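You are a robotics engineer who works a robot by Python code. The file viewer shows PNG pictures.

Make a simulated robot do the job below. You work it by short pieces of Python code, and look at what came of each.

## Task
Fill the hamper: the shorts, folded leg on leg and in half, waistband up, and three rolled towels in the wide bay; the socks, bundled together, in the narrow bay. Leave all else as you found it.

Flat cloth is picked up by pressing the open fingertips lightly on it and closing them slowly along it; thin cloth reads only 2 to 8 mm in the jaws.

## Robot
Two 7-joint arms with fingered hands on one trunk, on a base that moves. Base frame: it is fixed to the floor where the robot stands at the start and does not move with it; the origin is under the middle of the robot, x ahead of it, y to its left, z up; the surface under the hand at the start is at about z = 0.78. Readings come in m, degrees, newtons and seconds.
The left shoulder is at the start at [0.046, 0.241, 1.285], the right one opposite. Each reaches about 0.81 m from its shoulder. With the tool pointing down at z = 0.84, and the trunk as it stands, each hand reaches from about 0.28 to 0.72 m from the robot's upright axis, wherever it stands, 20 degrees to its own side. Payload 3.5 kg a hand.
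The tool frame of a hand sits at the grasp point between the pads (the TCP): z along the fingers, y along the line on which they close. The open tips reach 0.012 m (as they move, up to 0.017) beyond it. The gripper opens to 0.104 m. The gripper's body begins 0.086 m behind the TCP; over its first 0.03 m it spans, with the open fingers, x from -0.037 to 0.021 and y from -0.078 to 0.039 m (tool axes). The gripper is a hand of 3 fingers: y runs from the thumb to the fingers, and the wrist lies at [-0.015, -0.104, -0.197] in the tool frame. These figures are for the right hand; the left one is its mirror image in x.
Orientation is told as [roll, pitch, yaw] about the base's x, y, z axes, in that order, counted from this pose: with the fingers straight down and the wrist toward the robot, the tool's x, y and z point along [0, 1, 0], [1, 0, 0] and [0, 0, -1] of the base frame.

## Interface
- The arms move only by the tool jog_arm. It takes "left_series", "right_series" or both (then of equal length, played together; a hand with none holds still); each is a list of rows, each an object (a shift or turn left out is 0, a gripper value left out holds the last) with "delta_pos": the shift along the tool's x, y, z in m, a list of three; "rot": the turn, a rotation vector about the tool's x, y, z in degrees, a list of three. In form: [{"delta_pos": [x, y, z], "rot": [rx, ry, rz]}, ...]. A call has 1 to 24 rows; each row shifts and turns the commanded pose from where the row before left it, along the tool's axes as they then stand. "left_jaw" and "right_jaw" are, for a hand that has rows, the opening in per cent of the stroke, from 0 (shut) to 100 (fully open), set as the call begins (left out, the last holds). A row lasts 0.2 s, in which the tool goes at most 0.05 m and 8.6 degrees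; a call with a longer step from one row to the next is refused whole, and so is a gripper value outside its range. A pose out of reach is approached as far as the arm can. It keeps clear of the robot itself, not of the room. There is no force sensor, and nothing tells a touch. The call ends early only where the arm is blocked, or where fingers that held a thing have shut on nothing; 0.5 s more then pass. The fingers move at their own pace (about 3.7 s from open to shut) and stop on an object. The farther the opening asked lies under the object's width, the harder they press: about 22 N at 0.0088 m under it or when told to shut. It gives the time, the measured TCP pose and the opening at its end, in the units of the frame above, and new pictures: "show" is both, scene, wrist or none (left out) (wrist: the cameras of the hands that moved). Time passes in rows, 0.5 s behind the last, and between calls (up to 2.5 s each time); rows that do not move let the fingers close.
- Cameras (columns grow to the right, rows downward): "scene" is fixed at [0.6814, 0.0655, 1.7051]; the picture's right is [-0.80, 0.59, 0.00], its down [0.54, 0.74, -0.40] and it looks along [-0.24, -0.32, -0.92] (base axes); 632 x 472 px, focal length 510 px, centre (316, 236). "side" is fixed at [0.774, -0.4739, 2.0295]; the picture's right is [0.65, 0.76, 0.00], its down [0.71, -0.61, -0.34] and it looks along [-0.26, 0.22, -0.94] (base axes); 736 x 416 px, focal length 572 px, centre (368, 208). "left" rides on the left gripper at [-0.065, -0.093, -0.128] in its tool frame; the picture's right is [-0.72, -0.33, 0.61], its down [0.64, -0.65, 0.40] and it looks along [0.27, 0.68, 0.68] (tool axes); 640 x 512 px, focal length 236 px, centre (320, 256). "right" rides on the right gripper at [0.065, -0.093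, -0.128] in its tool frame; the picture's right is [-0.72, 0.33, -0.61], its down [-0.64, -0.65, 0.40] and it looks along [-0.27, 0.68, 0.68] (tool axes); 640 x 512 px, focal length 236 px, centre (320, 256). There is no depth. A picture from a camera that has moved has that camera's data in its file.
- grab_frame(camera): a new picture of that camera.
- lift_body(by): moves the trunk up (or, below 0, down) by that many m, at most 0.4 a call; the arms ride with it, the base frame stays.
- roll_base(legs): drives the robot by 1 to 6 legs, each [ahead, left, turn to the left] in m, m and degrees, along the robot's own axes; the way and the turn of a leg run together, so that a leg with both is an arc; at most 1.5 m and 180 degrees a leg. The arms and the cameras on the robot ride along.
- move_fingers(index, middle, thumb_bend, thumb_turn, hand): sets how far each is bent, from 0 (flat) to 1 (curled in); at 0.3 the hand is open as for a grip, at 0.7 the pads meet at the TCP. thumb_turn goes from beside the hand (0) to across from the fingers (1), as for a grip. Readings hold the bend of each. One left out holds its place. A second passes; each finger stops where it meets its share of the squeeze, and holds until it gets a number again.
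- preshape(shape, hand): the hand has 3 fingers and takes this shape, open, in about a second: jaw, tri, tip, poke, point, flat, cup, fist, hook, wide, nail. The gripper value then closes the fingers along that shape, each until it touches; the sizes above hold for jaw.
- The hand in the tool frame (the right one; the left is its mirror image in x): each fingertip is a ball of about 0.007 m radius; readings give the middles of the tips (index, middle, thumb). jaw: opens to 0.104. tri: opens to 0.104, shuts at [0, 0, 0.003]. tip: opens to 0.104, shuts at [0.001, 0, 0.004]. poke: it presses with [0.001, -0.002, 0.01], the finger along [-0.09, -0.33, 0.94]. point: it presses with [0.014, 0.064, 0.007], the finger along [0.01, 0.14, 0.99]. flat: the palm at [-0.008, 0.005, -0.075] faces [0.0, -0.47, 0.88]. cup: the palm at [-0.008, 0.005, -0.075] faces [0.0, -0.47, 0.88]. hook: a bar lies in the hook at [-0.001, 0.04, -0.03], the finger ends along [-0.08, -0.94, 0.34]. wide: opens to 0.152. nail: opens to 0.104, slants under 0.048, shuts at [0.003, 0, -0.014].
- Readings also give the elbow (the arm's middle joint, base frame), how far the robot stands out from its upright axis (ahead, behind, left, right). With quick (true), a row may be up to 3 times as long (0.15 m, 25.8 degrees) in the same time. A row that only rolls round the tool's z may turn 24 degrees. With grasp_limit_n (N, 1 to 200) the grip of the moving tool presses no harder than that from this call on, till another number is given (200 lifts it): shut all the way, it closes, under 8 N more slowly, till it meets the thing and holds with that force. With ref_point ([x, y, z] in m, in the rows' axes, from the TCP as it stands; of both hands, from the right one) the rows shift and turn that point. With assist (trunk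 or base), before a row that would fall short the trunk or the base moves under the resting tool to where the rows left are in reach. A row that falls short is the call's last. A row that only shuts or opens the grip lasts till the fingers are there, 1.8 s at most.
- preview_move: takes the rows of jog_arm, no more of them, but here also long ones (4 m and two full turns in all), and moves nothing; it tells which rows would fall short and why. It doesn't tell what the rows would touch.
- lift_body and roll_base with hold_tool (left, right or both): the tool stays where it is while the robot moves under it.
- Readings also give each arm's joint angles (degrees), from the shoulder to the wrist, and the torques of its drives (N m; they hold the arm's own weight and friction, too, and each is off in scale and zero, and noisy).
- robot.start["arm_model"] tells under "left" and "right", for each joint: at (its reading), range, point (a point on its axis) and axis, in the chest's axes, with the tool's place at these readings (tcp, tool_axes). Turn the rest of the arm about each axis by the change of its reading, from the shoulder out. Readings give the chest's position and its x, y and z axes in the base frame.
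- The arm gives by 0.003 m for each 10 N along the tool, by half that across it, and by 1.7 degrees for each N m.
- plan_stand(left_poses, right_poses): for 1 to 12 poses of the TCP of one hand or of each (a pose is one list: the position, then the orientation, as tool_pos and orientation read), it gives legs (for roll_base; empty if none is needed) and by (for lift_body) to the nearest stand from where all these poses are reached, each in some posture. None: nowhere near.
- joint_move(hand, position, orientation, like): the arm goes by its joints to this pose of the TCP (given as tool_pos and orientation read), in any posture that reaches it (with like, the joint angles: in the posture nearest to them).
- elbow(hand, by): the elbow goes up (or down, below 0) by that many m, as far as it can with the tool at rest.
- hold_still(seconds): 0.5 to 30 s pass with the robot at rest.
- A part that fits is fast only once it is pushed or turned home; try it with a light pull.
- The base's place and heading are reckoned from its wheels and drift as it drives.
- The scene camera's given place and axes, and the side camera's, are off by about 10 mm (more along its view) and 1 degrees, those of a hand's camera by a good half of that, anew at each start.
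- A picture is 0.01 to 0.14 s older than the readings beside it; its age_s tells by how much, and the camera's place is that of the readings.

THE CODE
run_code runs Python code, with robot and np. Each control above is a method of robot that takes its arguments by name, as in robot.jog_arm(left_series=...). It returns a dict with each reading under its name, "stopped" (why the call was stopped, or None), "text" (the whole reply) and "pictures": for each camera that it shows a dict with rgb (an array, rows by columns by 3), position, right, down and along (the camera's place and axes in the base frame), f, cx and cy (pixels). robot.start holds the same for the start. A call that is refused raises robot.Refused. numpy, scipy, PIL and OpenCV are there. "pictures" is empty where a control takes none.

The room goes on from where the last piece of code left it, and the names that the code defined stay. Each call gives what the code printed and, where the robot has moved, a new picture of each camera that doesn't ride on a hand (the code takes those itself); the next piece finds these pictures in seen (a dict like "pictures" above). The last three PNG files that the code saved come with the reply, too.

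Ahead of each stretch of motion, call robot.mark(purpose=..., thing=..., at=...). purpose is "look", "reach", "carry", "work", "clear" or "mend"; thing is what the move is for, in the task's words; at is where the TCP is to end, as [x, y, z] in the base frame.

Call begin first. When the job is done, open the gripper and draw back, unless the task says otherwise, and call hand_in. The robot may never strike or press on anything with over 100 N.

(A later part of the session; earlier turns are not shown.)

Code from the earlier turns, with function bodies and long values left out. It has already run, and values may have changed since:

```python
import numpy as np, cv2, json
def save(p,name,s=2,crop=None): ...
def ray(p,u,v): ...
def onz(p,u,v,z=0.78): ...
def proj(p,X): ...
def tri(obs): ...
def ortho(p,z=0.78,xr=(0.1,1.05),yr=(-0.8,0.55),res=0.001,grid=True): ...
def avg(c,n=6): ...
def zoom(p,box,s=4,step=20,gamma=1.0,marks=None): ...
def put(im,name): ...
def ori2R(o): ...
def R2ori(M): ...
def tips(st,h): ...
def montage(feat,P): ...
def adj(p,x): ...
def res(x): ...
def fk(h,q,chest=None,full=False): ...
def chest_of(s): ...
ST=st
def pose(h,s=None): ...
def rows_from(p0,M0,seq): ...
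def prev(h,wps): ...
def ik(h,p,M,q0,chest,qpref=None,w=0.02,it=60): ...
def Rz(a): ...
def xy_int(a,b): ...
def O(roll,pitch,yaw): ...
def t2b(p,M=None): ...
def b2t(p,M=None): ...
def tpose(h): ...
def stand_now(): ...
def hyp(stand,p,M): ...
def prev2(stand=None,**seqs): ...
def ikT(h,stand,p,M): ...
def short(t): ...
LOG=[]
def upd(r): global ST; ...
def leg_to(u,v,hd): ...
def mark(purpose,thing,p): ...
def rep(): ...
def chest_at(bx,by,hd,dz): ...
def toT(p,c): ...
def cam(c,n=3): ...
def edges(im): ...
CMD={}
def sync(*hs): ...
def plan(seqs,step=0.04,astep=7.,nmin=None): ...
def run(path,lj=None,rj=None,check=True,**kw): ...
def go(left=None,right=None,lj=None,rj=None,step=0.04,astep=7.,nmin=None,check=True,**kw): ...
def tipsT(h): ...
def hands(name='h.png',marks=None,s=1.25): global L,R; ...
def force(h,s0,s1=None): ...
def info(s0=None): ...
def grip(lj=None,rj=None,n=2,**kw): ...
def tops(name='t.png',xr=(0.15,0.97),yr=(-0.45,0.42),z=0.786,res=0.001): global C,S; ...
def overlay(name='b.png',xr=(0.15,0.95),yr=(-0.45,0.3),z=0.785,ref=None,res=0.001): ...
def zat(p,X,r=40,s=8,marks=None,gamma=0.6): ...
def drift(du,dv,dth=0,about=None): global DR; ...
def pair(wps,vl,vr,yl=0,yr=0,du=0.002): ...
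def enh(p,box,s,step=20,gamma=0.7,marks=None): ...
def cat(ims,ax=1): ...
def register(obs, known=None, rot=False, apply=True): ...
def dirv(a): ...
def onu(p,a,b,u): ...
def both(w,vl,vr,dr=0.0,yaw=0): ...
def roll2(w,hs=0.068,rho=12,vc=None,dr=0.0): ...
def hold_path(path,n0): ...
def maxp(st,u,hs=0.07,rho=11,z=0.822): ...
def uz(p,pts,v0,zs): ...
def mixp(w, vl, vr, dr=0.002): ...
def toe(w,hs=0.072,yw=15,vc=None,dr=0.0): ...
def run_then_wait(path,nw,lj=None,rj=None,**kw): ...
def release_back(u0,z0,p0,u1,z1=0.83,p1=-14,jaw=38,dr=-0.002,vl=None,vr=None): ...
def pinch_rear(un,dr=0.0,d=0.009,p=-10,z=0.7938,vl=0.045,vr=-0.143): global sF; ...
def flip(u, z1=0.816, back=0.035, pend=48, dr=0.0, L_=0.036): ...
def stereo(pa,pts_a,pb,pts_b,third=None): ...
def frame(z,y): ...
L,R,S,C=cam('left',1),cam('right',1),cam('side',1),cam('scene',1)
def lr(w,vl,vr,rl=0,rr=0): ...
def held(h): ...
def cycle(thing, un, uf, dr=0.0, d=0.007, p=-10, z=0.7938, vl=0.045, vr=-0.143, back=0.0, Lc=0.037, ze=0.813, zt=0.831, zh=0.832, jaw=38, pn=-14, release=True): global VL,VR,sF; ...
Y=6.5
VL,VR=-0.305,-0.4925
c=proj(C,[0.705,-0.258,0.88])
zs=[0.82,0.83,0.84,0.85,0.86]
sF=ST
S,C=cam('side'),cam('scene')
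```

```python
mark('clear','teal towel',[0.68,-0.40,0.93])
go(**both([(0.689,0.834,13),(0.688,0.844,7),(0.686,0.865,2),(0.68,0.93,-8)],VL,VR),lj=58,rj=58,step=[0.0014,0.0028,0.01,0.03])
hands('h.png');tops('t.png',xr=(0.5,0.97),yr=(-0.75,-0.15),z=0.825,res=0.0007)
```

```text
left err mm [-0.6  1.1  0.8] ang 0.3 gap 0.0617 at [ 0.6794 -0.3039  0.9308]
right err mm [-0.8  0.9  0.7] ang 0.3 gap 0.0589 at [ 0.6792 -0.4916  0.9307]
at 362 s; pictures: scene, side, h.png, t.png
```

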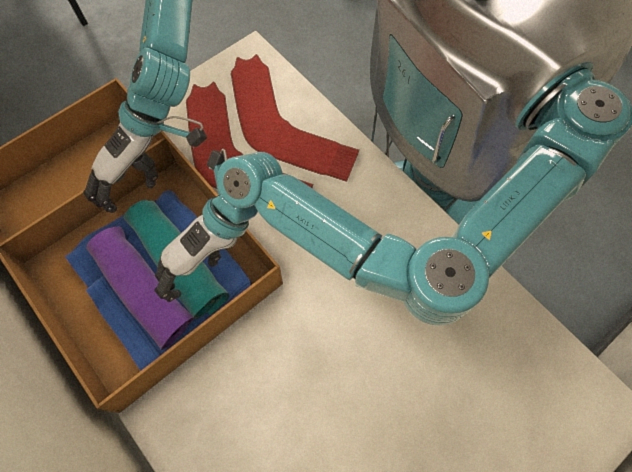

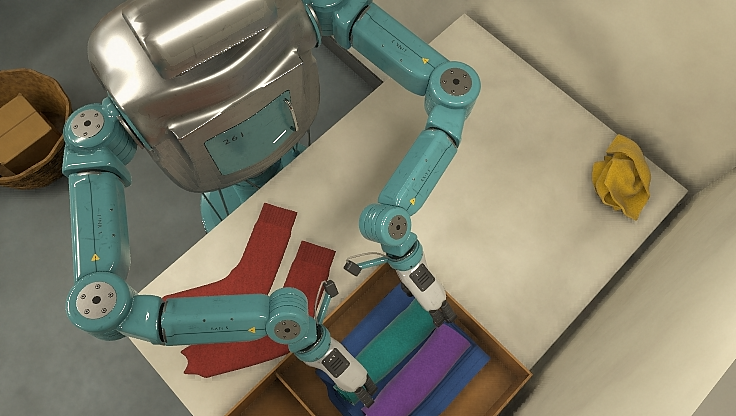

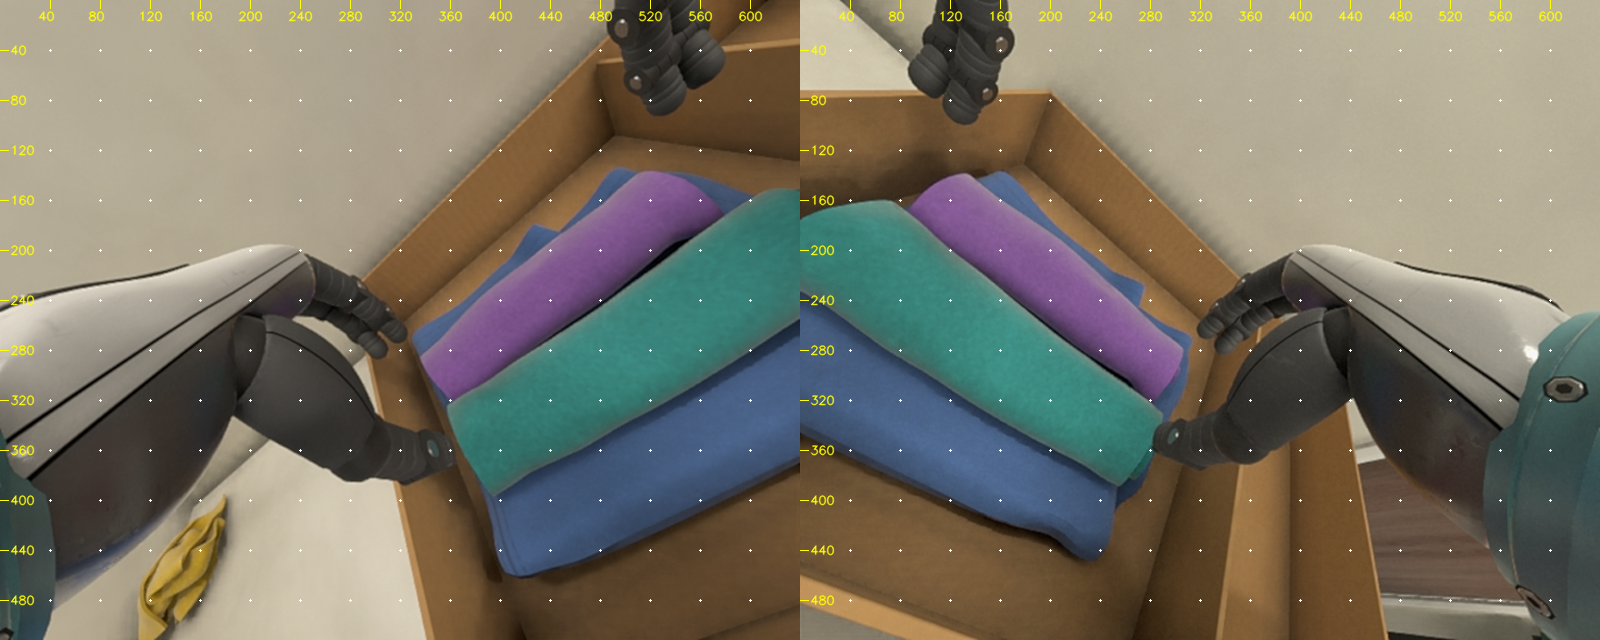

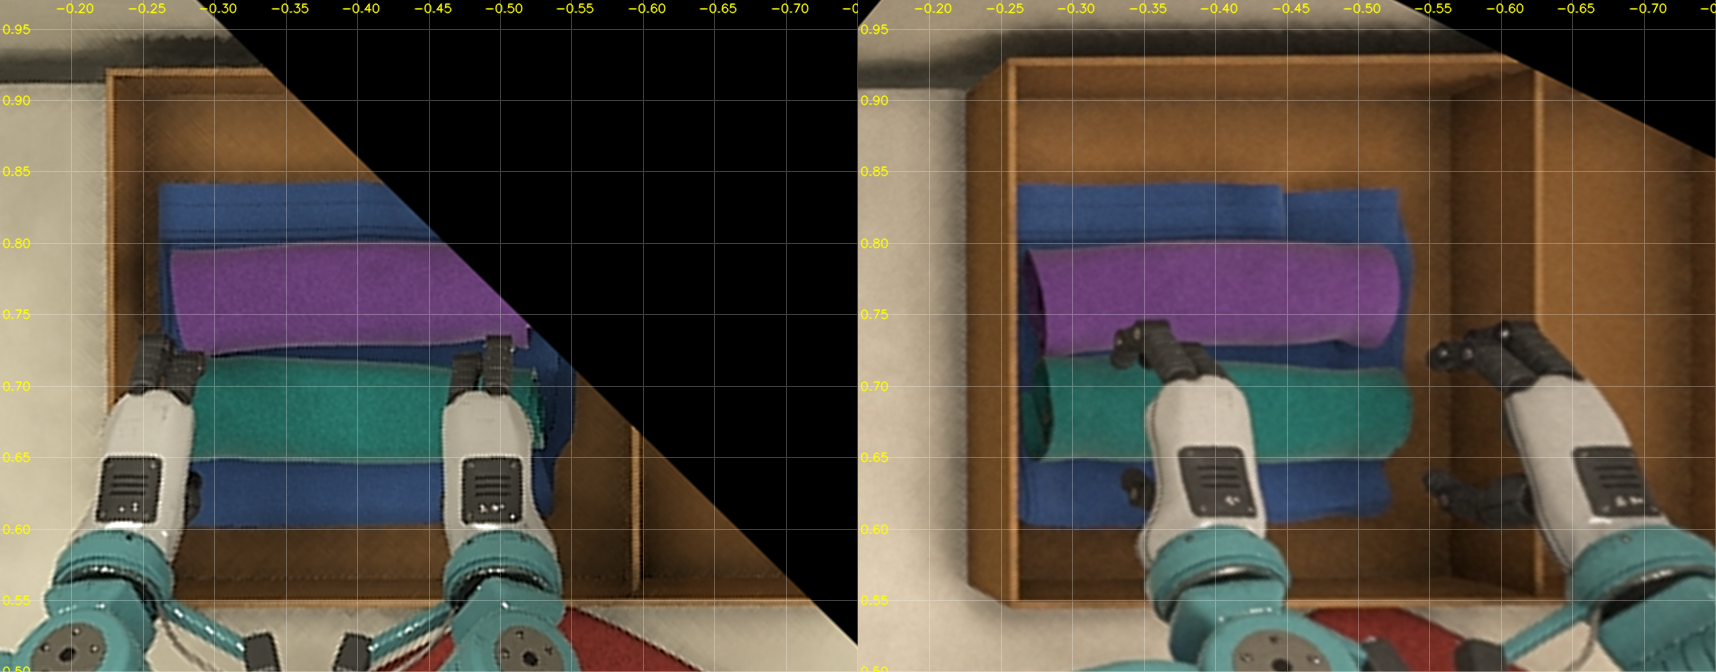

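```python
mark('reach','yellow towel',[0.70,0.25,0.90])
r=upd(robot.roll_base(legs=[leg_to(0.035,-0.14,4)]));sync();rep()
go(left=[([0.675,0.235,0.915],O(0,-22,12))],right=[([0.62,-0.05,0.95],O(0,-35,35))],lj=30,rj=32)
rep()
L,R,S,C=cam('left',6),cam('right',6),cam('side',8),cam('scene',3)
put(np.hstack([zoom(L,(0,0,640,512),1.4,40,0.8),zoom(R,(0,0,640,512),1.4,40,0.8)]),'h.png')
```

```text
left [ 0.6702 -0.0291  0.9306] [-0.  -8.  11.2] gap 0.0617 q [98.4, 19.0, -88.6, 88.4, 43.1, -80.9, 80.3] elbow [0.4  0.2  1.11]
right [ 0.7067 -0.2125  0.9309] [-0.1 -7.8 11.1] gap 0.0589 q [104.4, 31.0, -97.0, 88.4, 53.7, -58.8, 62.9] elbow [ 0.42 -0.48  1.14]
stand [ 0.036 -0.133  3.655 -0.157] t 363.5
STOPPED: stopped in row 7 (left hand): the arm was blocked; the commanded pose is now the measured one
time_s: 365.2
left_tool_pos: [0.6616, 0.1978, 0.9188]
left_orientation: [0.1, -18.9, 14.7]
left_finger_gap: 0.0313
left_shape: jaw
left_bend: [0.58, 0.58, 0.58, 1.0]
left_fingertips: [[-0.0058, 0.0218, 0.0044], [0.0113, 0.0234, 0.0036], [-0.0001, -0.0233, 0.0035]]
left_joint angles: [94.7, 50.7, -91.2, 102.6, 30.4, -62.4, 76.7]
left_joint torques: [10.03, 2.21, 4.49, 0.58, -0.46, 0.11, 0.08]
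left_elbow: [0.2849, 0.348, 1.1]
right_tool_pos: [0.6424, -0.0605, 0.9465]
right_orientation: [1.6, -28.6, 31.9]
right_finger_gap: 0.0326
right_shape: jaw
right_bend: [0.57, 0.58, 0.58, 1.0]
right_fingertips: [[0.0063, 0.0225, 0.0041], [-0.0112, 0.0229, 0.003], [-0.0013, -0.0252, 0.0026]]
right_joint angles: [95.9, 28.0, -94.1, 107.1, 20.0, -54.6, 79.5]
right_joint torques: [15.01, -0.26, 6.96, 0.92, -0.41, 0.12, 0.01]
right_elbow: [0.45, -0.45, 1.096]
left joints allow a turn about the tool's z of: [40.0, -140.0]
right joints allow a turn about the tool's z of: [140.0, -350.0]
trunk travel left (down, up): [-0.223, 0.531]
robot x, y, heading: [0.0411, -0.1385, 6.8]
stands out: [0.71, 0.24, 0.52, 0.42]
chest position: [0.1109, -0.1331, 1.129]
chest axes: [[0.973, 0.1192, -0.1976], [-0.1214, 0.9926, 0.001], [0.1963, 0.023, 0.9803]]
stopped in row 7 (left hand): the arm was blocked; the commanded pose is now the measured one
left [0.6736 0.1697 0.9188] [  0.1 -18.9  11.6] gap 0.0313 q [94.7, 50.7, -91.2, 102.6, 30.4, -62.4, 76.7] elbow [0.31 0.34 1.1 ]
right [ 0.6402 -0.0871  0.9465] [  1.6 -28.6  28.8] gap 0.0326 q [95.9, 28.0, -94.1, 107.1, 20.0, -54.6, 79.5] elbow [ 0.43 -0.47  1.1 ]
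stand [ 0.036 -0.132  3.655 -0.157] t 365.2
at 365 s; pictures: scene, side, h.png
```

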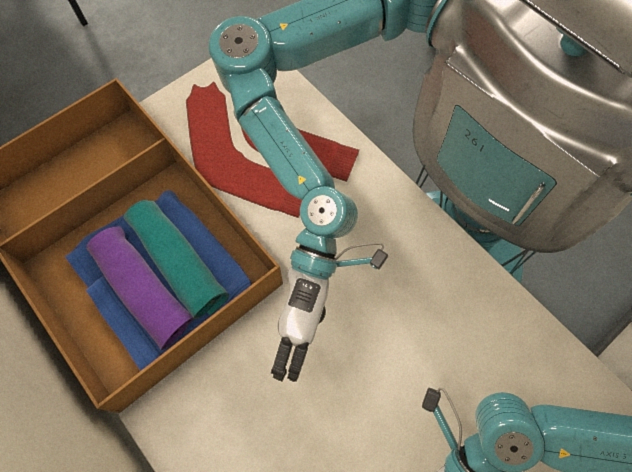

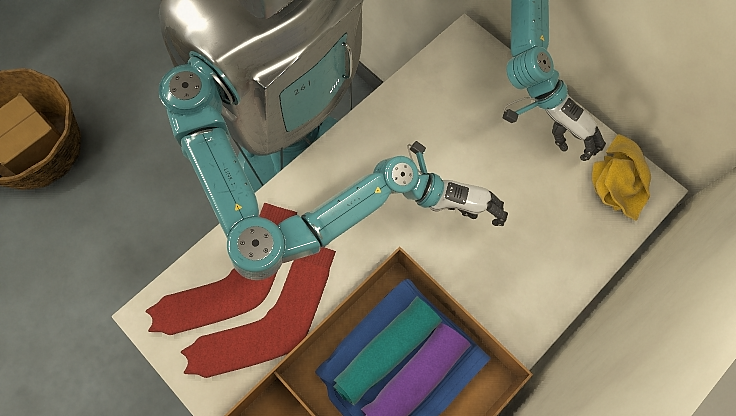

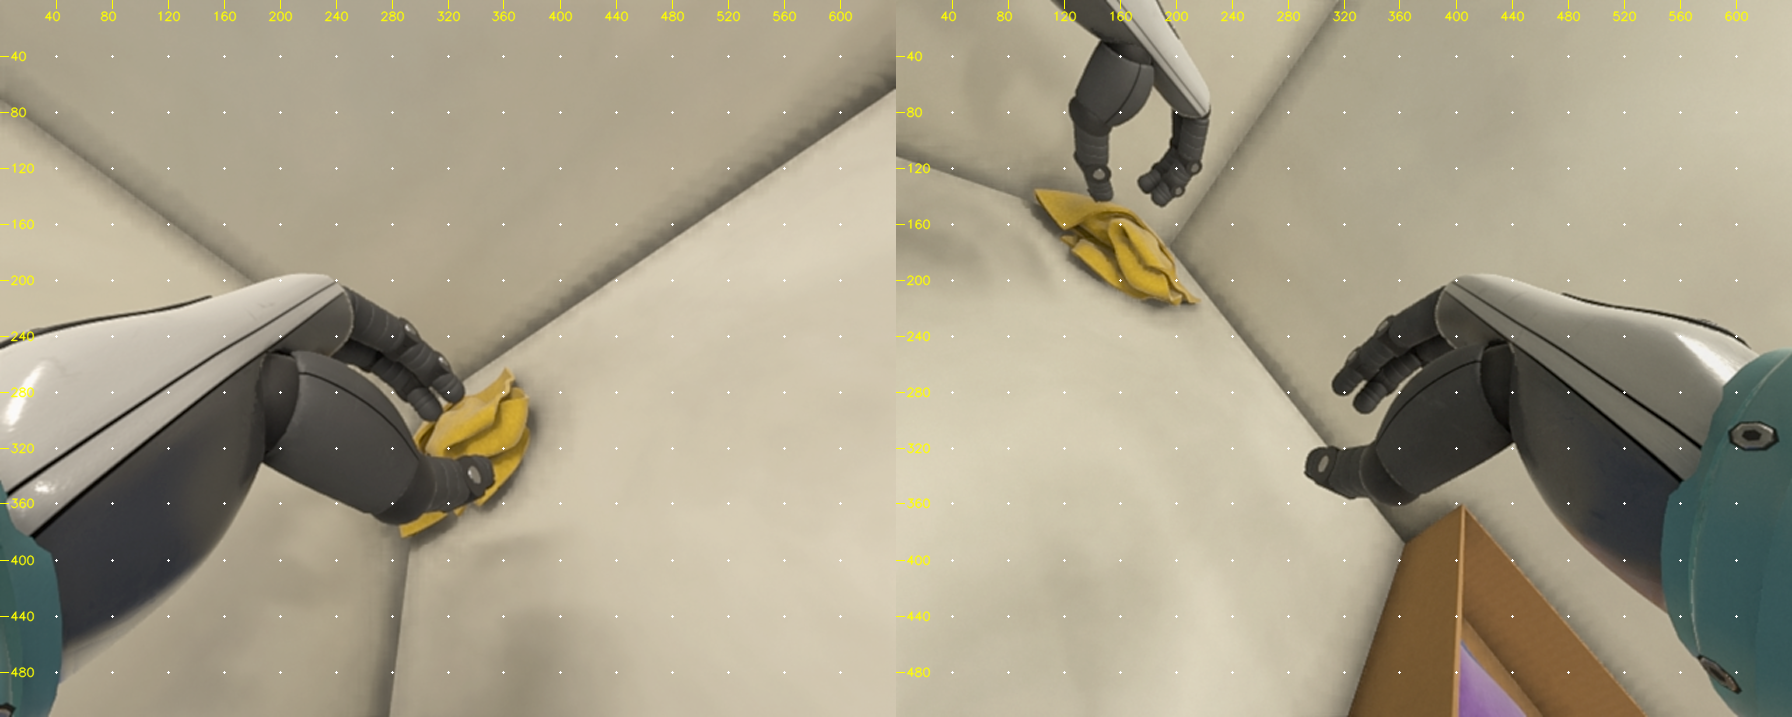

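```python
q=ST['left_joint angles']
p,M,pts,ax=fk('left',q,chest_of(ST),True)
print([b2t(x).round(3) for x in pts],b2t(ST['left_elbow']))
for s in LOG[-3:]: print(s['time_s'],s['left_joint angles'],s['left_joint torques'],s['left_elbow'])
```

```text
[array([0.114, 0.044, 1.125]), array([0.109, 0.111, 1.125]), array([0.161, 0.185, 1.119]), array([0.306, 0.34 , 1.1  ]), array([0.386, 0.293, 1.089]), array([0.511, 0.152, 1.071]), array([0.556, 0.161, 1.04 ])] [0.30568447 0.34038304 1.1       ]
361.8 [98.4, 19.2, -88.6, 88.5, 43.1, -80.7, 80.4] [12.37, -0.61, 4.68, 0.45, -0.39, 0.1, 0.04] [0.456, -0.007, 1.111]
363.5 [98.4, 19.0, -88.6, 88.4, 43.1, -80.9, 80.3] [12.87, -0.19, 4.51, 0.36, -0.42, 0.08, 0.06] [0.384, 0.215, 1.111]
365.2 [94.7, 50.7, -91.2, 102.6, 30.4, -62.4, 76.7] [10.03, 2.21, 4.49, 0.58, -0.46, 0.11, 0.08] [0.2849, 0.348, 1.1]
at 365 s; pictures: none, as the robot has not moved
```

```python
import inspect
rep()
tops('y0.png',(0.55,0.95),(0.05,0.42),0.79,0.0005)
```

```text
left [0.6736 0.1697 0.9188] [  0.1 -18.9  11.6] gap 0.0313 q [94.7, 50.7, -91.2, 102.6, 30.4, -62.4, 76.7] elbow [0.31 0.34 1.1 ]
right [ 0.6402 -0.0871  0.9465] [  1.6 -28.6  28.8] gap 0.0326 q [95.9, 28.0, -94.1, 107.1, 20.0, -54.6, 79.5] elbow [ 0.43 -0.47  1.1 ]
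stand [ 0.036 -0.132  3.655 -0.157] t 365.2
at 365 s; pictures: y0.png
```

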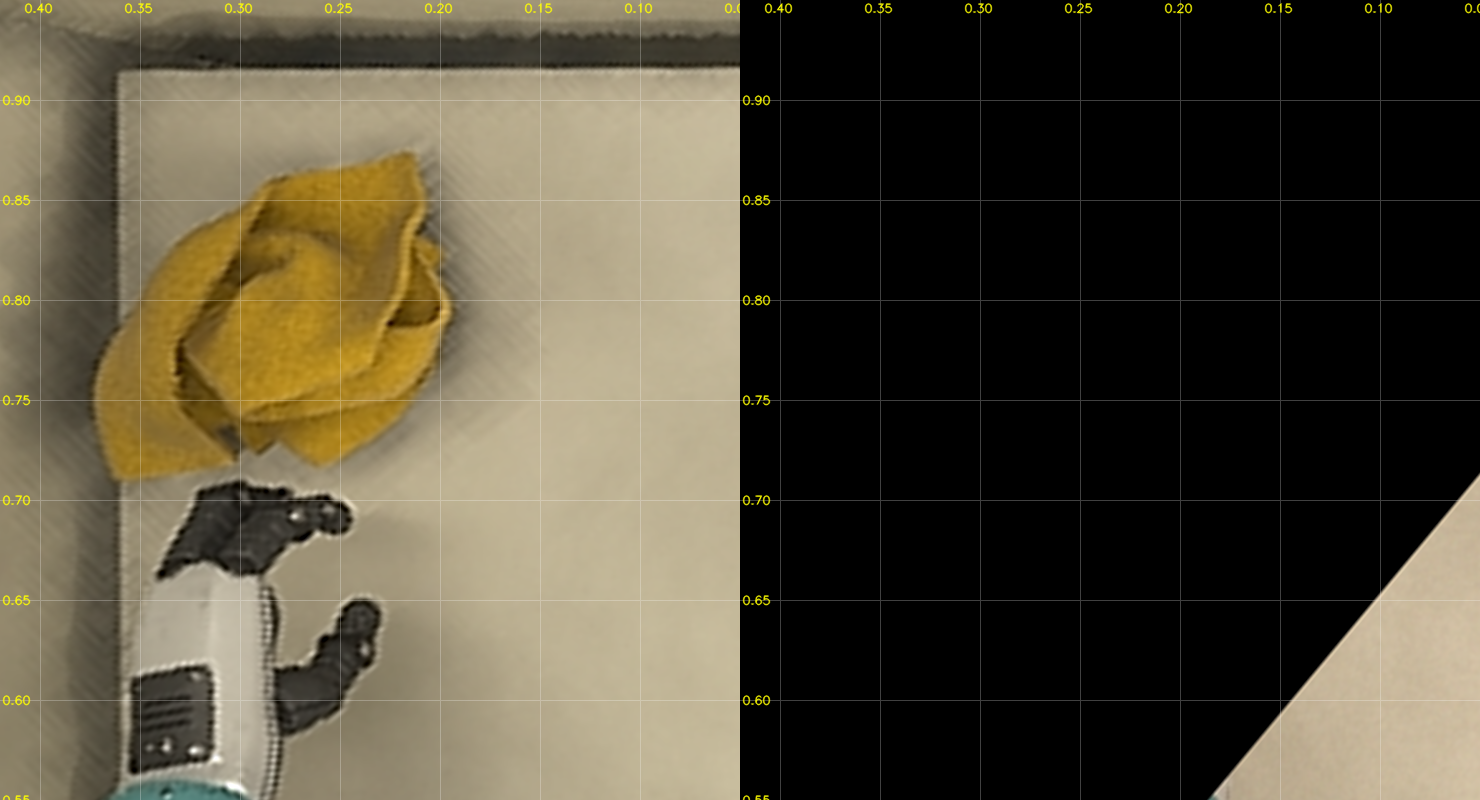

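```python
hands('h.png')
from PIL import Image
print(type(S), S.keys())
Image.fromarray(np.hstack([np.pad(S['rgb'],((0,0),(0,0),(0,0))), np.pad(C['rgb'],((0,56),(0,0),(0,0)))]) if S['rgb'].shape[0]==472 else np.hstack([np.pad(S['rgb'],((0,56),(0,0),(0,0))), C['rgb']])).save('sc.png')
print(S['rgb'].shape,C['rgb'].shape,L['rgb'].shape)
print(L['position'],S['position'],C['position'])
```

```text
<class 'dict'> dict_keys(['position', 'right', 'down', 'along', 'f', 'cx', 'cy', 'age_s', 'rgb'])
(416, 736, 3) (472, 632, 3) (512, 640, 3)
[0.56542003 0.08255071 1.00955263] [ 0.73888116 -0.51925544  2.0263045 ] [0.68929917 0.02923116 1.70908471]
at 365 s; pictures: h.png, sc.png
```

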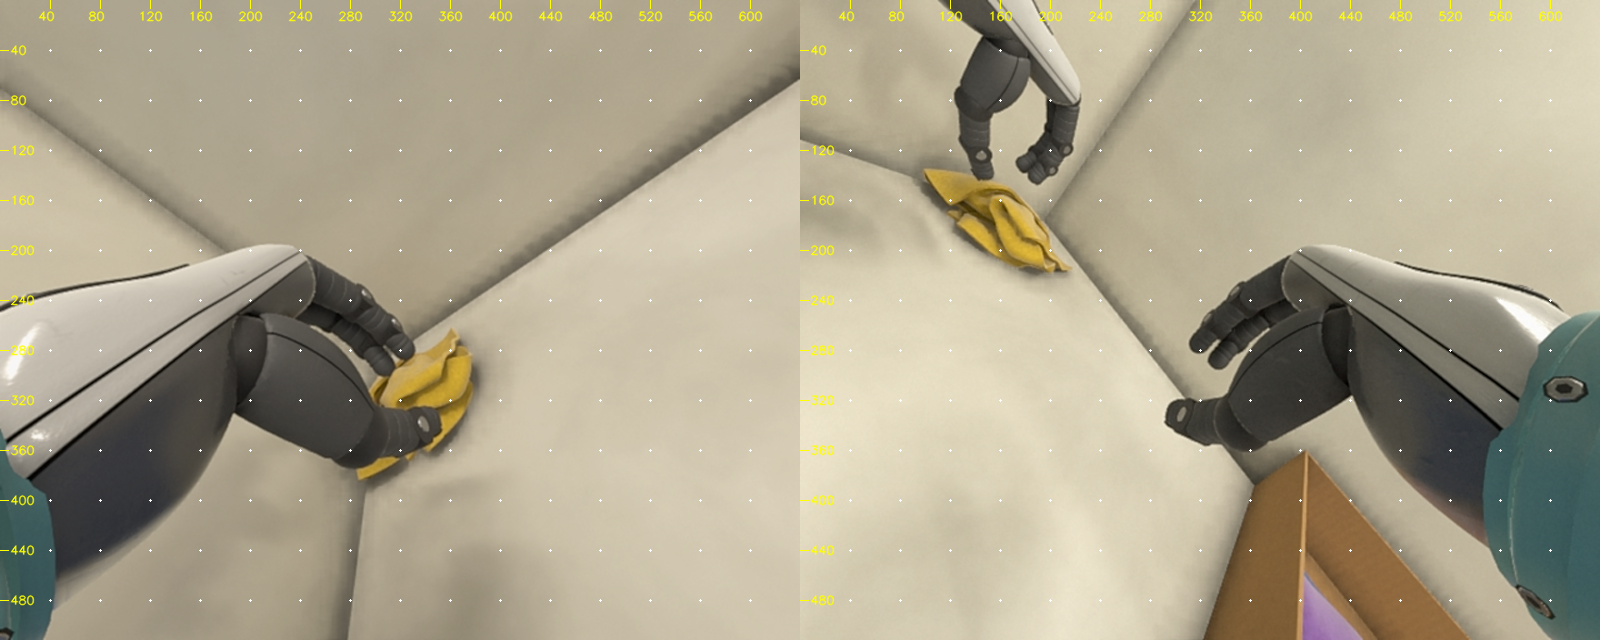

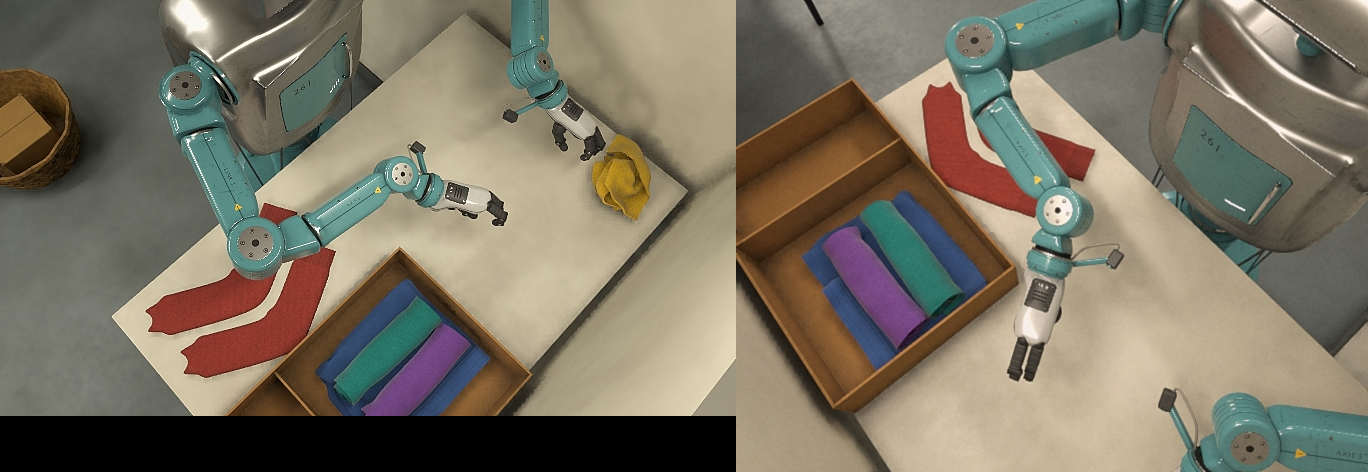

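```python
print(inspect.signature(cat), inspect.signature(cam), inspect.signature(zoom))
L=cam('left',6); R=cam('right',6); S=cam('side',6)
a=enh(S,(580,125,665,230),8,step=10,gamma=0.9)
b=enh(L,(275,255,390,390),6.2,step=10,gamma=0.9)
c=enh(R,(90,120,225,230),7.6,step=10,gamma=0.9)
print(type(a))
cat([a,b],'ya.png') if False else None
```

```text
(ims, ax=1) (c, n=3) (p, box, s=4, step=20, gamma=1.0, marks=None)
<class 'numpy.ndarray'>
at 365 s; pictures: none, as the robot has not moved
```

```python
Image.fromarray(cat([a,b])).save('ya.png'); Image.fromarray(c).save('yb.png')
```

```text
at 365 s; pictures: ya.png, yb.png
```

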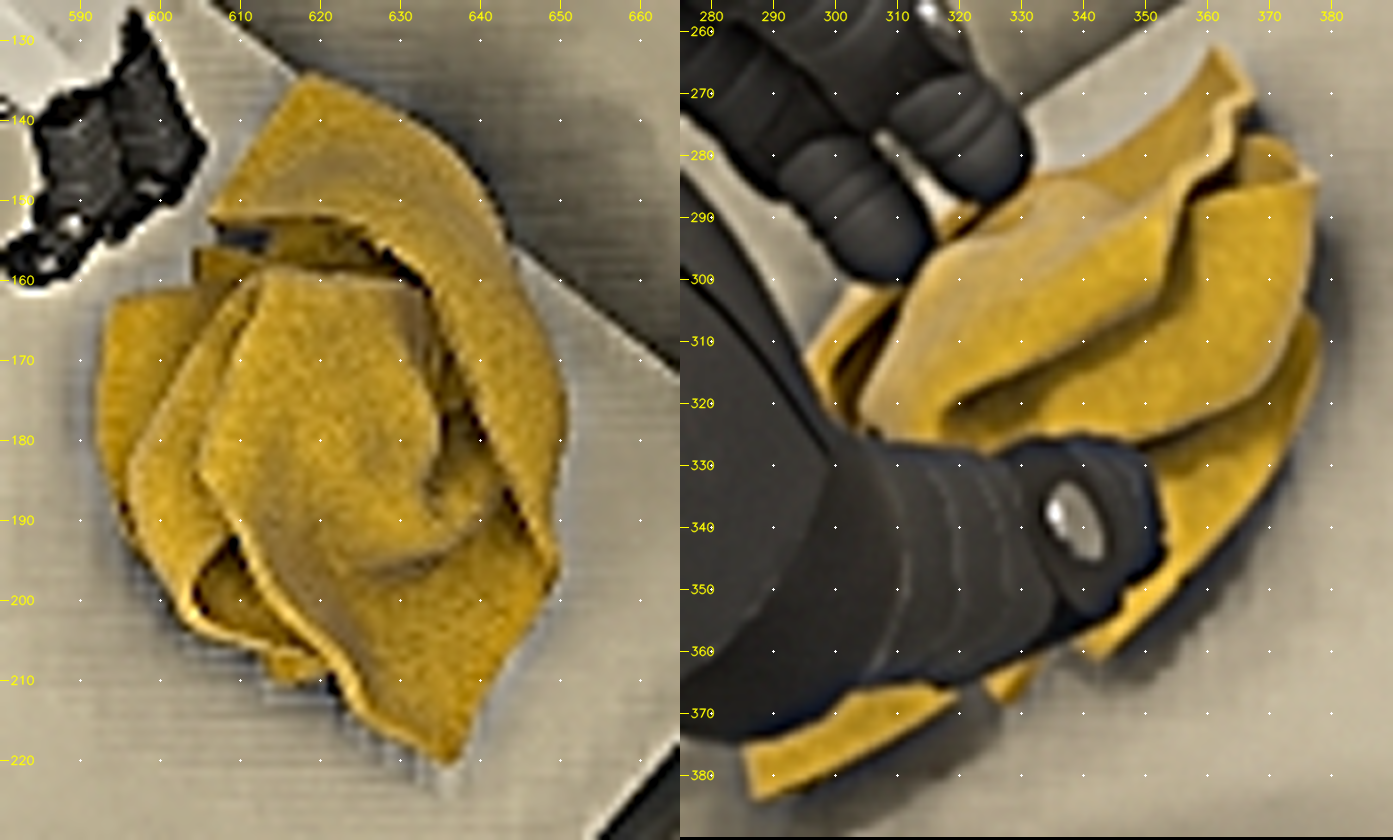

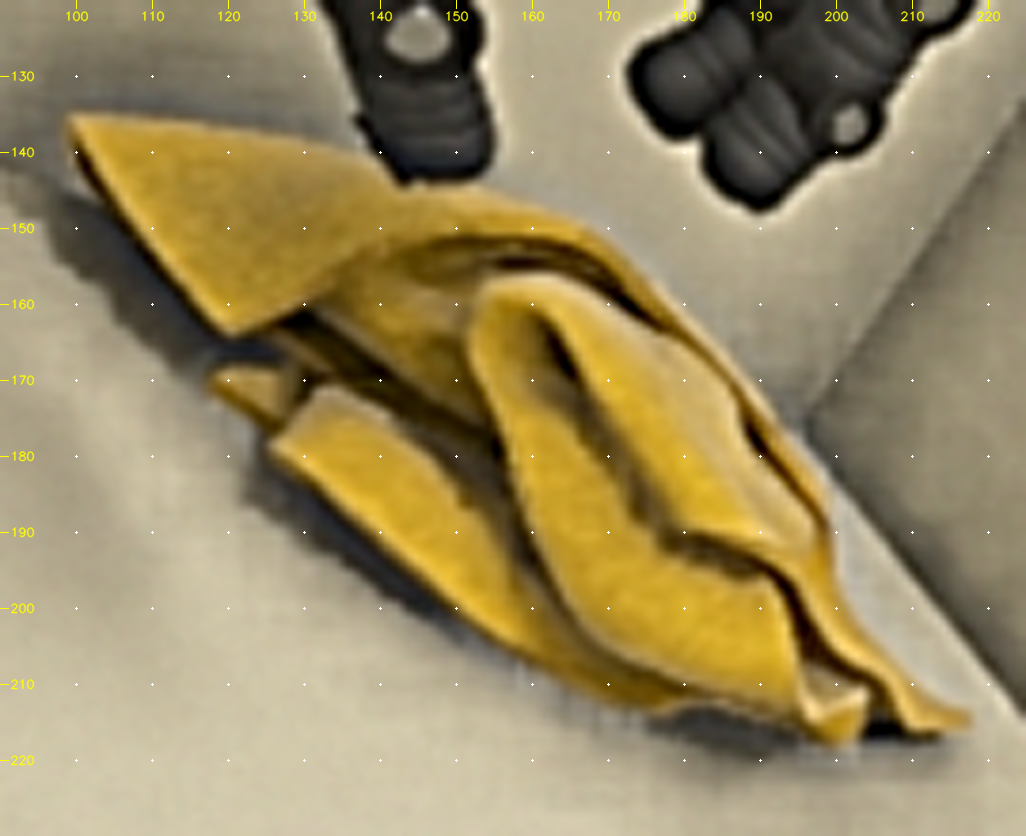

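```python
F={'A far':[(S,636,220.5),(L,361,263),(R,217.5,214.5)],
'B leftcorner':[(S,618.5,134),(R,99,135.5),(L,286,379)],
'C flap tip':[(S,606,152),(R,120.5,164)],
'D small':[(S,604,156),(R,117.5,169.5),(L,327,369)],
'E':[(S,594,162),(R,126,179),(L,342.5,361)],
'F loopend':[(S,613,159),(R,153,158)],
'G':[(S,605,184),(R,180,191),(L,352,302)],
'H':[(S,604,202),(R,197,214),(L,377,284)],
'I':[(S,597,184),(R,168,204),(L,366,319)],
'J':[(S,650,197),(R,199,188)],
}
for k,v in F.items():
    print(k, tri(v))
```

```text
A far (array([0.87325709, 0.21478907, 0.78969761]), [0.0006, 0.0007, 0.0003])
B leftcorner (array([0.71263771, 0.34998081, 0.80568403]), [0.0023, 0.003, 0.004])
C flap tip (array([0.72060198, 0.29593651, 0.79669092]), [0.0026, 0.0026])
D small (array([0.72196039, 0.29443229, 0.78433183]), [0.0002, 0.0005, 0.0004])
E (array([0.71574353, 0.25841609, 0.79419686]), [0.0007, 0.0011, 0.0007])
F loopend (array([0.74163728, 0.26884772, 0.83706466]), [0.0, 0.0])
G (array([0.76741224, 0.21603221, 0.8224266 ]), [0.0007, 0.0006, 0.0011])
H (array([0.79430936, 0.18753549, 0.80386694]), [0.0018, 0.002, 0.0004])
I (array([0.75690905, 0.21529286, 0.79596623]), [0.0031, 0.0046, 0.0016])
J (array([0.85922886, 0.27779907, 0.80199459]), [0.0016, 0.0016])
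at 365 s; pictures: none, as the robot has not moved
```

```python
arcS=[(606,152),(612,152),(618,151.8),(623,152.5),(628,155.5),(632,159.5),(635,165),(639,175),(644,186),(649,196)]
arcR=[(120.5,164),(126,162),(132,158),(138,153.5),(145,151.5),(153,150.8),(162,151.5),(168,154),(173,159),(180,165),(186,173),(191,180),(197,188)]
res=stereo(S,arcS,R,arcR)
print(res)
# dome left border (fold) F-> 
domeS=[(613,159),(620,159),(627,160),(632,161)]
print(ST.keys())
print(ST['chest'] if 'chest' in ST else None)
```

```text
(606, 152) [0.7204 0.2719 0.8348] [0.0012, 0.0012] 
(612, 152) [0.7299 0.2867 0.8275] [0.0012, 0.0012] 
(618, 151.8) [0.7394 0.3018 0.8203] [0.0014, 0.0014] 
(623, 152.5) [0.7482 0.3136 0.8143] [0.0005, 0.0005] 
(628, 155.5) [0.7603 0.3031 0.8335] [0.0, 0.0] 
(632, 159.5) [0.7726 0.2964 0.841 ] [0.0001, 0.0001] 
(635, 165) [0.7858 0.2919 0.8384] [0.0, 0.0] 
(639, 175) [0.8075 0.2843 0.8297] [0.0001, 0.0001] 
(644, 186) [0.833  0.2806 0.814 ] [0.0, 0.0] 
(649, 196) [0.8564 0.2794 0.7999] [0.0014, 0.0014] 
len 0.191
[[0.72035811 0.27186089 0.8347539 ]
 [0.72992634 0.28669133 0.82749808]
 [0.73944972 0.30183106 0.82026173]
 [0.74816202 0.31361959 0.81434899]
 [0.76032474 0.30305683 0.83354728]
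 [0.77262318 0.29637767 0.84102655]
 [0.7858283  0.29191268 0.83836859]
 [0.80753028 0.28425383 0.829701  ]
 [0.83299919 0.28061101 0.81403404]
 [0.85641717 0.27937081 0.79989181]]
dict_keys(['stopped', 'text', 'time_s', 'left_tool_pos', 'left_orientation', 'left_finger_gap', 'left_shape', 'left_bend', 'left_fingertips', 'left_joint angles', 'left_joint torques', 'left_elbow', 'right_tool_pos', 'right_orientation', 'right_finger_gap', 'right_shape', 'right_bend', 'right_fingertips', 'right_joint angles', 'right_joint torques', 'right_elbow', "left joints allow a turn about the tool's z of", "right joints allow a turn about the tool's z of", 'trunk travel left (down, up)', 'robot x, y, heading', 'stands out', 'chest position', 'chest axes', 'stopped in row 7 (left hand)', 'pictures'])
None
at 365 s; pictures: none, as the robot has not moved
```

```python
def elb(h,wps,q=None,n=6,start=None,ch=None,pr=True):
    q=np.array(ST[h+'_joint angles'],float) if q is None else q
    ch=chest_of(ST) if ch is None else ch
    from scipy.spatial.transform import Rotation as Rr, Slerp
    p0,M0=CMD[h] if start is None else start
    out=[]
    for p1,M1 in wps:
        sl=Slerp([0,1],Rr.from_matrix([M0,M1]))
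        for t in np.linspace(0,1,n+1)[1:]:
            p=np.array(p0)+(np.array(p1)-np.array(p0))*t; M=sl(t).as_matrix()
            r=ik(h,*t2b(p,M),q,ch)
            q=r[0] if isinstance(r,tuple) else r
            f=fk(h,q,ch,full=True)
            out.append((p,q.copy(),f,r))
        p0,M0=p1,M1
    return out
print(CMD['left'])
o=elb('left',[((0.72,0.305,0.83),O(0,-42,30))],n=2)
print(o[-1][3]); print(o[-1][2])
print([ (j['range']) for j in robot.start['arm_model']['left']['joints']] if 'joints' in robot.start['arm_model']['left'] else robot.start['arm_model']['left'])
```

```text
(array([0.67357765, 0.16974441, 0.9188    ]), array([[-0.20086758,  0.92690986,  0.31700208],
       [ 0.97961701,  0.18951414,  0.06659505],
       [ 0.00165123,  0.32391742, -0.94608392]]))
(array([ 75.65830114,  46.18896255, -92.15665576,  78.38826147,
       -14.93684976, -59.79245918, 111.06300956]), np.float64(1.3522473098841507e-05), array([[0.1092971 , 0.0415001 , 1.1252215 ],
       [0.1011633 , 0.1080043 , 1.1252885 ],
       [0.14919157, 0.17970451, 1.09810979],
       [0.28190009, 0.32940292, 1.02485319],
       [0.36440282, 0.31623463, 0.98258783],
       [0.51675433, 0.23338754, 0.90672243],
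       [0.56194117, 0.26291901, 0.89621526]]))
(array([0.70052302, 0.33539554, 0.83000546]), array([[-5.46757827e-01,  6.22237118e-01,  5.60227572e-01],
       [ 8.37292691e-01,  4.06292613e-01,  3.65860413e-01],
       [-5.33590032e-05,  6.69145799e-01, -7.43132078e-01]]), array([[0.1092971 , 0.0415001 , 1.1252215 ],
       [0.1011633 , 0.1080043 , 1.1252885 ],
       [0.14919157, 0.17970451, 1.09810979],
       [0.28190009, 0.32940292, 1.02485319],
       [0.36440282, 0.31623463, 0.98258783],
       [0.51675433, 0.23338754, 0.90672243],
       [0.56194117, 0.26291901, 0.89621526]]), array([[ 0.1214    , -0.9926    , -0.001     ],
       [ 0.43119027,  0.05180853,  0.90080736],
       [-0.53131922, -0.79227319,  0.29998211],
       [-0.45834177, -0.02904331, -0.88833781],
       [-0.80480677,  0.43763603,  0.40091616],
       [-0.34565902,  0.20364213, -0.91603187],
       [-0.821922  , -0.53665009,  0.19087745]]))
{'at': [32.86, -6.81, -47.64, 115.75, -11.74, -114.58, 42.16], 'range': [[-66.0, 170.0], [-23.0, 147.0], [-147.0, 147.0], [2.0, 144.0], [-164.0, 164.0], [-115.0, 115.0], [-172.0, 172.0]], 'point': [[0.02, 0.1735, 0.0], [0.02, 0.2405, 0.0], [0.0687, 0.2298, -0.0755], [0.1974, 0.1837, -0.2389], [0.2385, 0.1171, -0.1875], [0.2826, 0.0018, -0.044], [0.3188, 0.0017, -0.0854]], 'axis': [[0.0, -1.0, 0.0], [0.84, 0.0, 0.5426], [-0.5387, 0.1186, 0.8341], [-0.6641, -0.6691, -0.3337], [-0.2329, 0.6092, -0.758], [-0.5056, -0.7417, -0.4408], [-0.6586, 0.0018, 0.7525]], 'slides': [False, False, False, False, False, False, False], 'tcp': [0.4012, -0.0137, -0.2331], 'tool_axes': [[0.0006, 1.0, -0.0018], [0.9973, -0.0005, 0.0732], [0.0732, -0.0018, -0.9973]]}
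at 365 s; pictures: none, as the robot has not moved
```

```python
def elbp(h,wps,q=None,n=3,start=None,ch=None):
    o=elb(h,wps,q,n,start,ch)
    for p,q,f,r in o:
        P=[b2t(x,np.eye(3))[0] for x in r[2]]
        print(np.round(p,3),'err %.4f'%r[1],'q',np.round(q),'elb',np.round(P[3],3),'wr',np.round(P[5],3))
    return o[-1][1]
q=np.array(ST['left_joint angles'])
print(np.round(b2t(fk('left',q,chest_of(ST),full=True)[2][3],np.eye(3))[0],3))
q1=elbp('left',[((0.70,0.285,0.85),O(0,-38,28)),((0.712,0.305,0.812),O(0,-42,28)),((0.742,0.322,0.812),O(0,-42,28)),((0.72,0.28,0.92),O(0,-35,25)),((0.66,0.12,1.15),O(0,-35,10))])
```

```text
[0.306 0.34  1.1  ]
[0.682 0.208 0.896] err 0.0001 q [ 90.  52. -92. 101.  17. -62.  86.] elb [0.297 0.345 1.082] wr [0.508 0.169 1.03 ]
[0.691 0.247 0.873] err 0.0001 q [ 84.  52. -93.  97.   4. -62.  95.] elb [0.291 0.345 1.063] wr [0.508 0.186 0.986]
[0.7   0.285 0.85 ] err 0.0001 q [ 79.  51. -93.  89.  -8. -62. 105.] elb [0.291 0.339 1.043] wr [0.513 0.203 0.941]
[0.704 0.292 0.837] err 0.0000 q [ 77.  50. -93.  86. -11. -61. 108.] elb [0.292 0.335 1.036] wr [0.515 0.208 0.924]
[0.708 0.298 0.825] err 0.0000 q [ 76.  48. -93.  82. -15. -59. 111.] elb [0.294 0.33  1.028] wr [0.517 0.214 0.906]
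[0.712 0.305 0.812] err 0.0000 q [ 74.  47. -94.  78. -18. -58. 115.] elb [0.296 0.325 1.02 ] wr [0.52  0.22  0.889]
[0.722 0.311 0.812] err 0.0000 q [ 75.  46. -93.  75. -18. -56. 115.] elb [0.301 0.32  1.019] wr [0.53  0.226 0.889]
[0.732 0.316 0.812] err 0.0000 q [ 75.  44. -93.  71. -18. -53. 115.] elb [0.306 0.314 1.019] wr [0.54  0.231 0.889]
[0.742 0.322 0.812] err 0.0000 q [ 75.  43. -93.  67. -18. -51. 116.] elb [0.312 0.308 1.018] wr [0.55  0.237 0.889]
[0.735 0.308 0.848] err 0.0001 q [ 80.  47. -93.  77. -10. -53. 107.] elb [0.305 0.326 1.04 ] wr [0.544 0.228 0.933]
[0.727 0.294 0.884] err 0.0001 q [ 84.  50. -92.  85.  -2. -56.  99.] elb [0.299 0.338 1.061] wr [0.539 0.219 0.978]
[0.72 0.28 0.92] err 0.0000 q [ 89.  52. -92.  91.   6. -59.  93.] elb [0.296 0.345 1.08 ] wr [0.533 0.21  1.022]
[0.7   0.227 0.997] err 0.0000 q [ 97.  54. -89. 103.  16. -66.  84.] elb [0.293 0.351 1.111] wr [0.508 0.173 1.098]
[0.68  0.173 1.073] err 0.0000 q [106.  52. -86. 110.  26. -73.  77.] elb [0.3   0.345 1.143] wr [0.484 0.136 1.175]
[0.66 0.12 1.15] err 0.0002 q [114.  47. -81. 111.  37. -78.  72.] elb [0.314 0.327 1.18 ] wr [0.462 0.1   1.252]
at 365 s; pictures: none, as the robot has not moved
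```

```python
mark('mend','left elbow off the wall, for the yellow towel',CMD['left'][0])
upd(robot.elbow(hand='left',by=-0.16)); sync()
print(ST['text'][:300]); rep()
q1=elbp('left',[((0.70,0.285,0.85),O(0,-38,28)),((0.712,0.305,0.812),O(0,-42,28)),((0.742,0.322,0.812),O(0,-42,28)),((0.72,0.28,0.92),O(0,-35,25)),((0.66,0.12,1.15),O(0,-35,10))],n=2)
```

```text
STOPPED: stopped (left hand): the arm was blocked; the commanded pose is now the measured one
time_s: 366.1
left_tool_pos: [0.6607, 0.1976, 0.9191]
left_orientation: [0.2, -18.8, 14.8]
left_finger_gap: 0.0313
left_shape: jaw
left_bend: [0.58, 0.58, 0.58, 1.0]
left_fingertips: [[-0.0058, 0.0218, 0.0044], [0.0113, 0.0234, 0.0036], [-0.0004, -0.0232, 0.0034]]
left_joint angles: [93.6, 50.7, -89
left [0.6727 0.1696 0.9191] [  0.2 -18.8  11.7] gap 0.0313 q [93.6, 50.7, -89.4, 102.7, 30.4, -63.1, 75.7] elbow [0.31 0.34 1.09]
right [ 0.6397 -0.0878  0.9468] [  1.5 -28.6  28.8] gap 0.0328 q [96.1, 28.0, -94.0, 107.1, 20.3, -54.8, 79.4] elbow [ 0.43 -0.47  1.1 ]
stand [ 0.035 -0.132  3.655 -0.158] t 366.1
[0.686 0.227 0.885] err 0.0000 q [ 86.  53. -91.  99.  10. -62.  89.] elb [0.292 0.345 1.07 ] wr [0.507 0.177 1.009]
[0.7   0.285 0.85 ] err 0.0000 q [ 78.  51. -91.  89.  -8. -62. 104.] elb [0.289 0.338 1.04 ] wr [0.513 0.203 0.941]
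[0.706 0.295 0.831] err 0.0000 q [ 76.  49. -91.  84. -13. -60. 109.] elb [0.291 0.332 1.028] wr [0.516 0.211 0.915]
[0.712 0.305 0.812] err 0.0000 q [ 73.  47. -92.  78. -19. -58. 114.] elb [0.294 0.324 1.017] wr [0.52  0.22  0.889]
[0.727 0.314 0.812] err 0.0000 q [ 74.  45. -92.  73. -18. -54. 114.] elb [0.302 0.317 1.016] wr [0.535 0.228 0.889]
[0.742 0.322 0.812] err 0.0000 q [ 74.  43. -92.  67. -18. -50. 115.] elb [0.31  0.308 1.015] wr [0.55  0.237 0.889]
[0.731 0.301 0.866] err 0.0000 q [ 81.  49. -91.  81.  -6. -55. 102.] elb [0.3   0.332 1.047] wr [0.541 0.223 0.955]
[0.72 0.28 0.92] err 0.0002 q [ 88.  52. -90.  91.   6. -59.  91.] elb [0.294 0.345 1.076] wr [0.533 0.21  1.022]
[0.69  0.2   1.035] err 0.0000 q [100.  54. -86. 107.  21. -70.  80.] elb [0.295 0.349 1.122] wr [0.496 0.155 1.137]
[0.66 0.12 1.15] err 0.0000 q [113.  47. -80. 111.  37. -79.  71.] elb [0.315 0.326 1.175] wr [0.462 0.1   1.252]
at 366 s; pictures: scene, side
```

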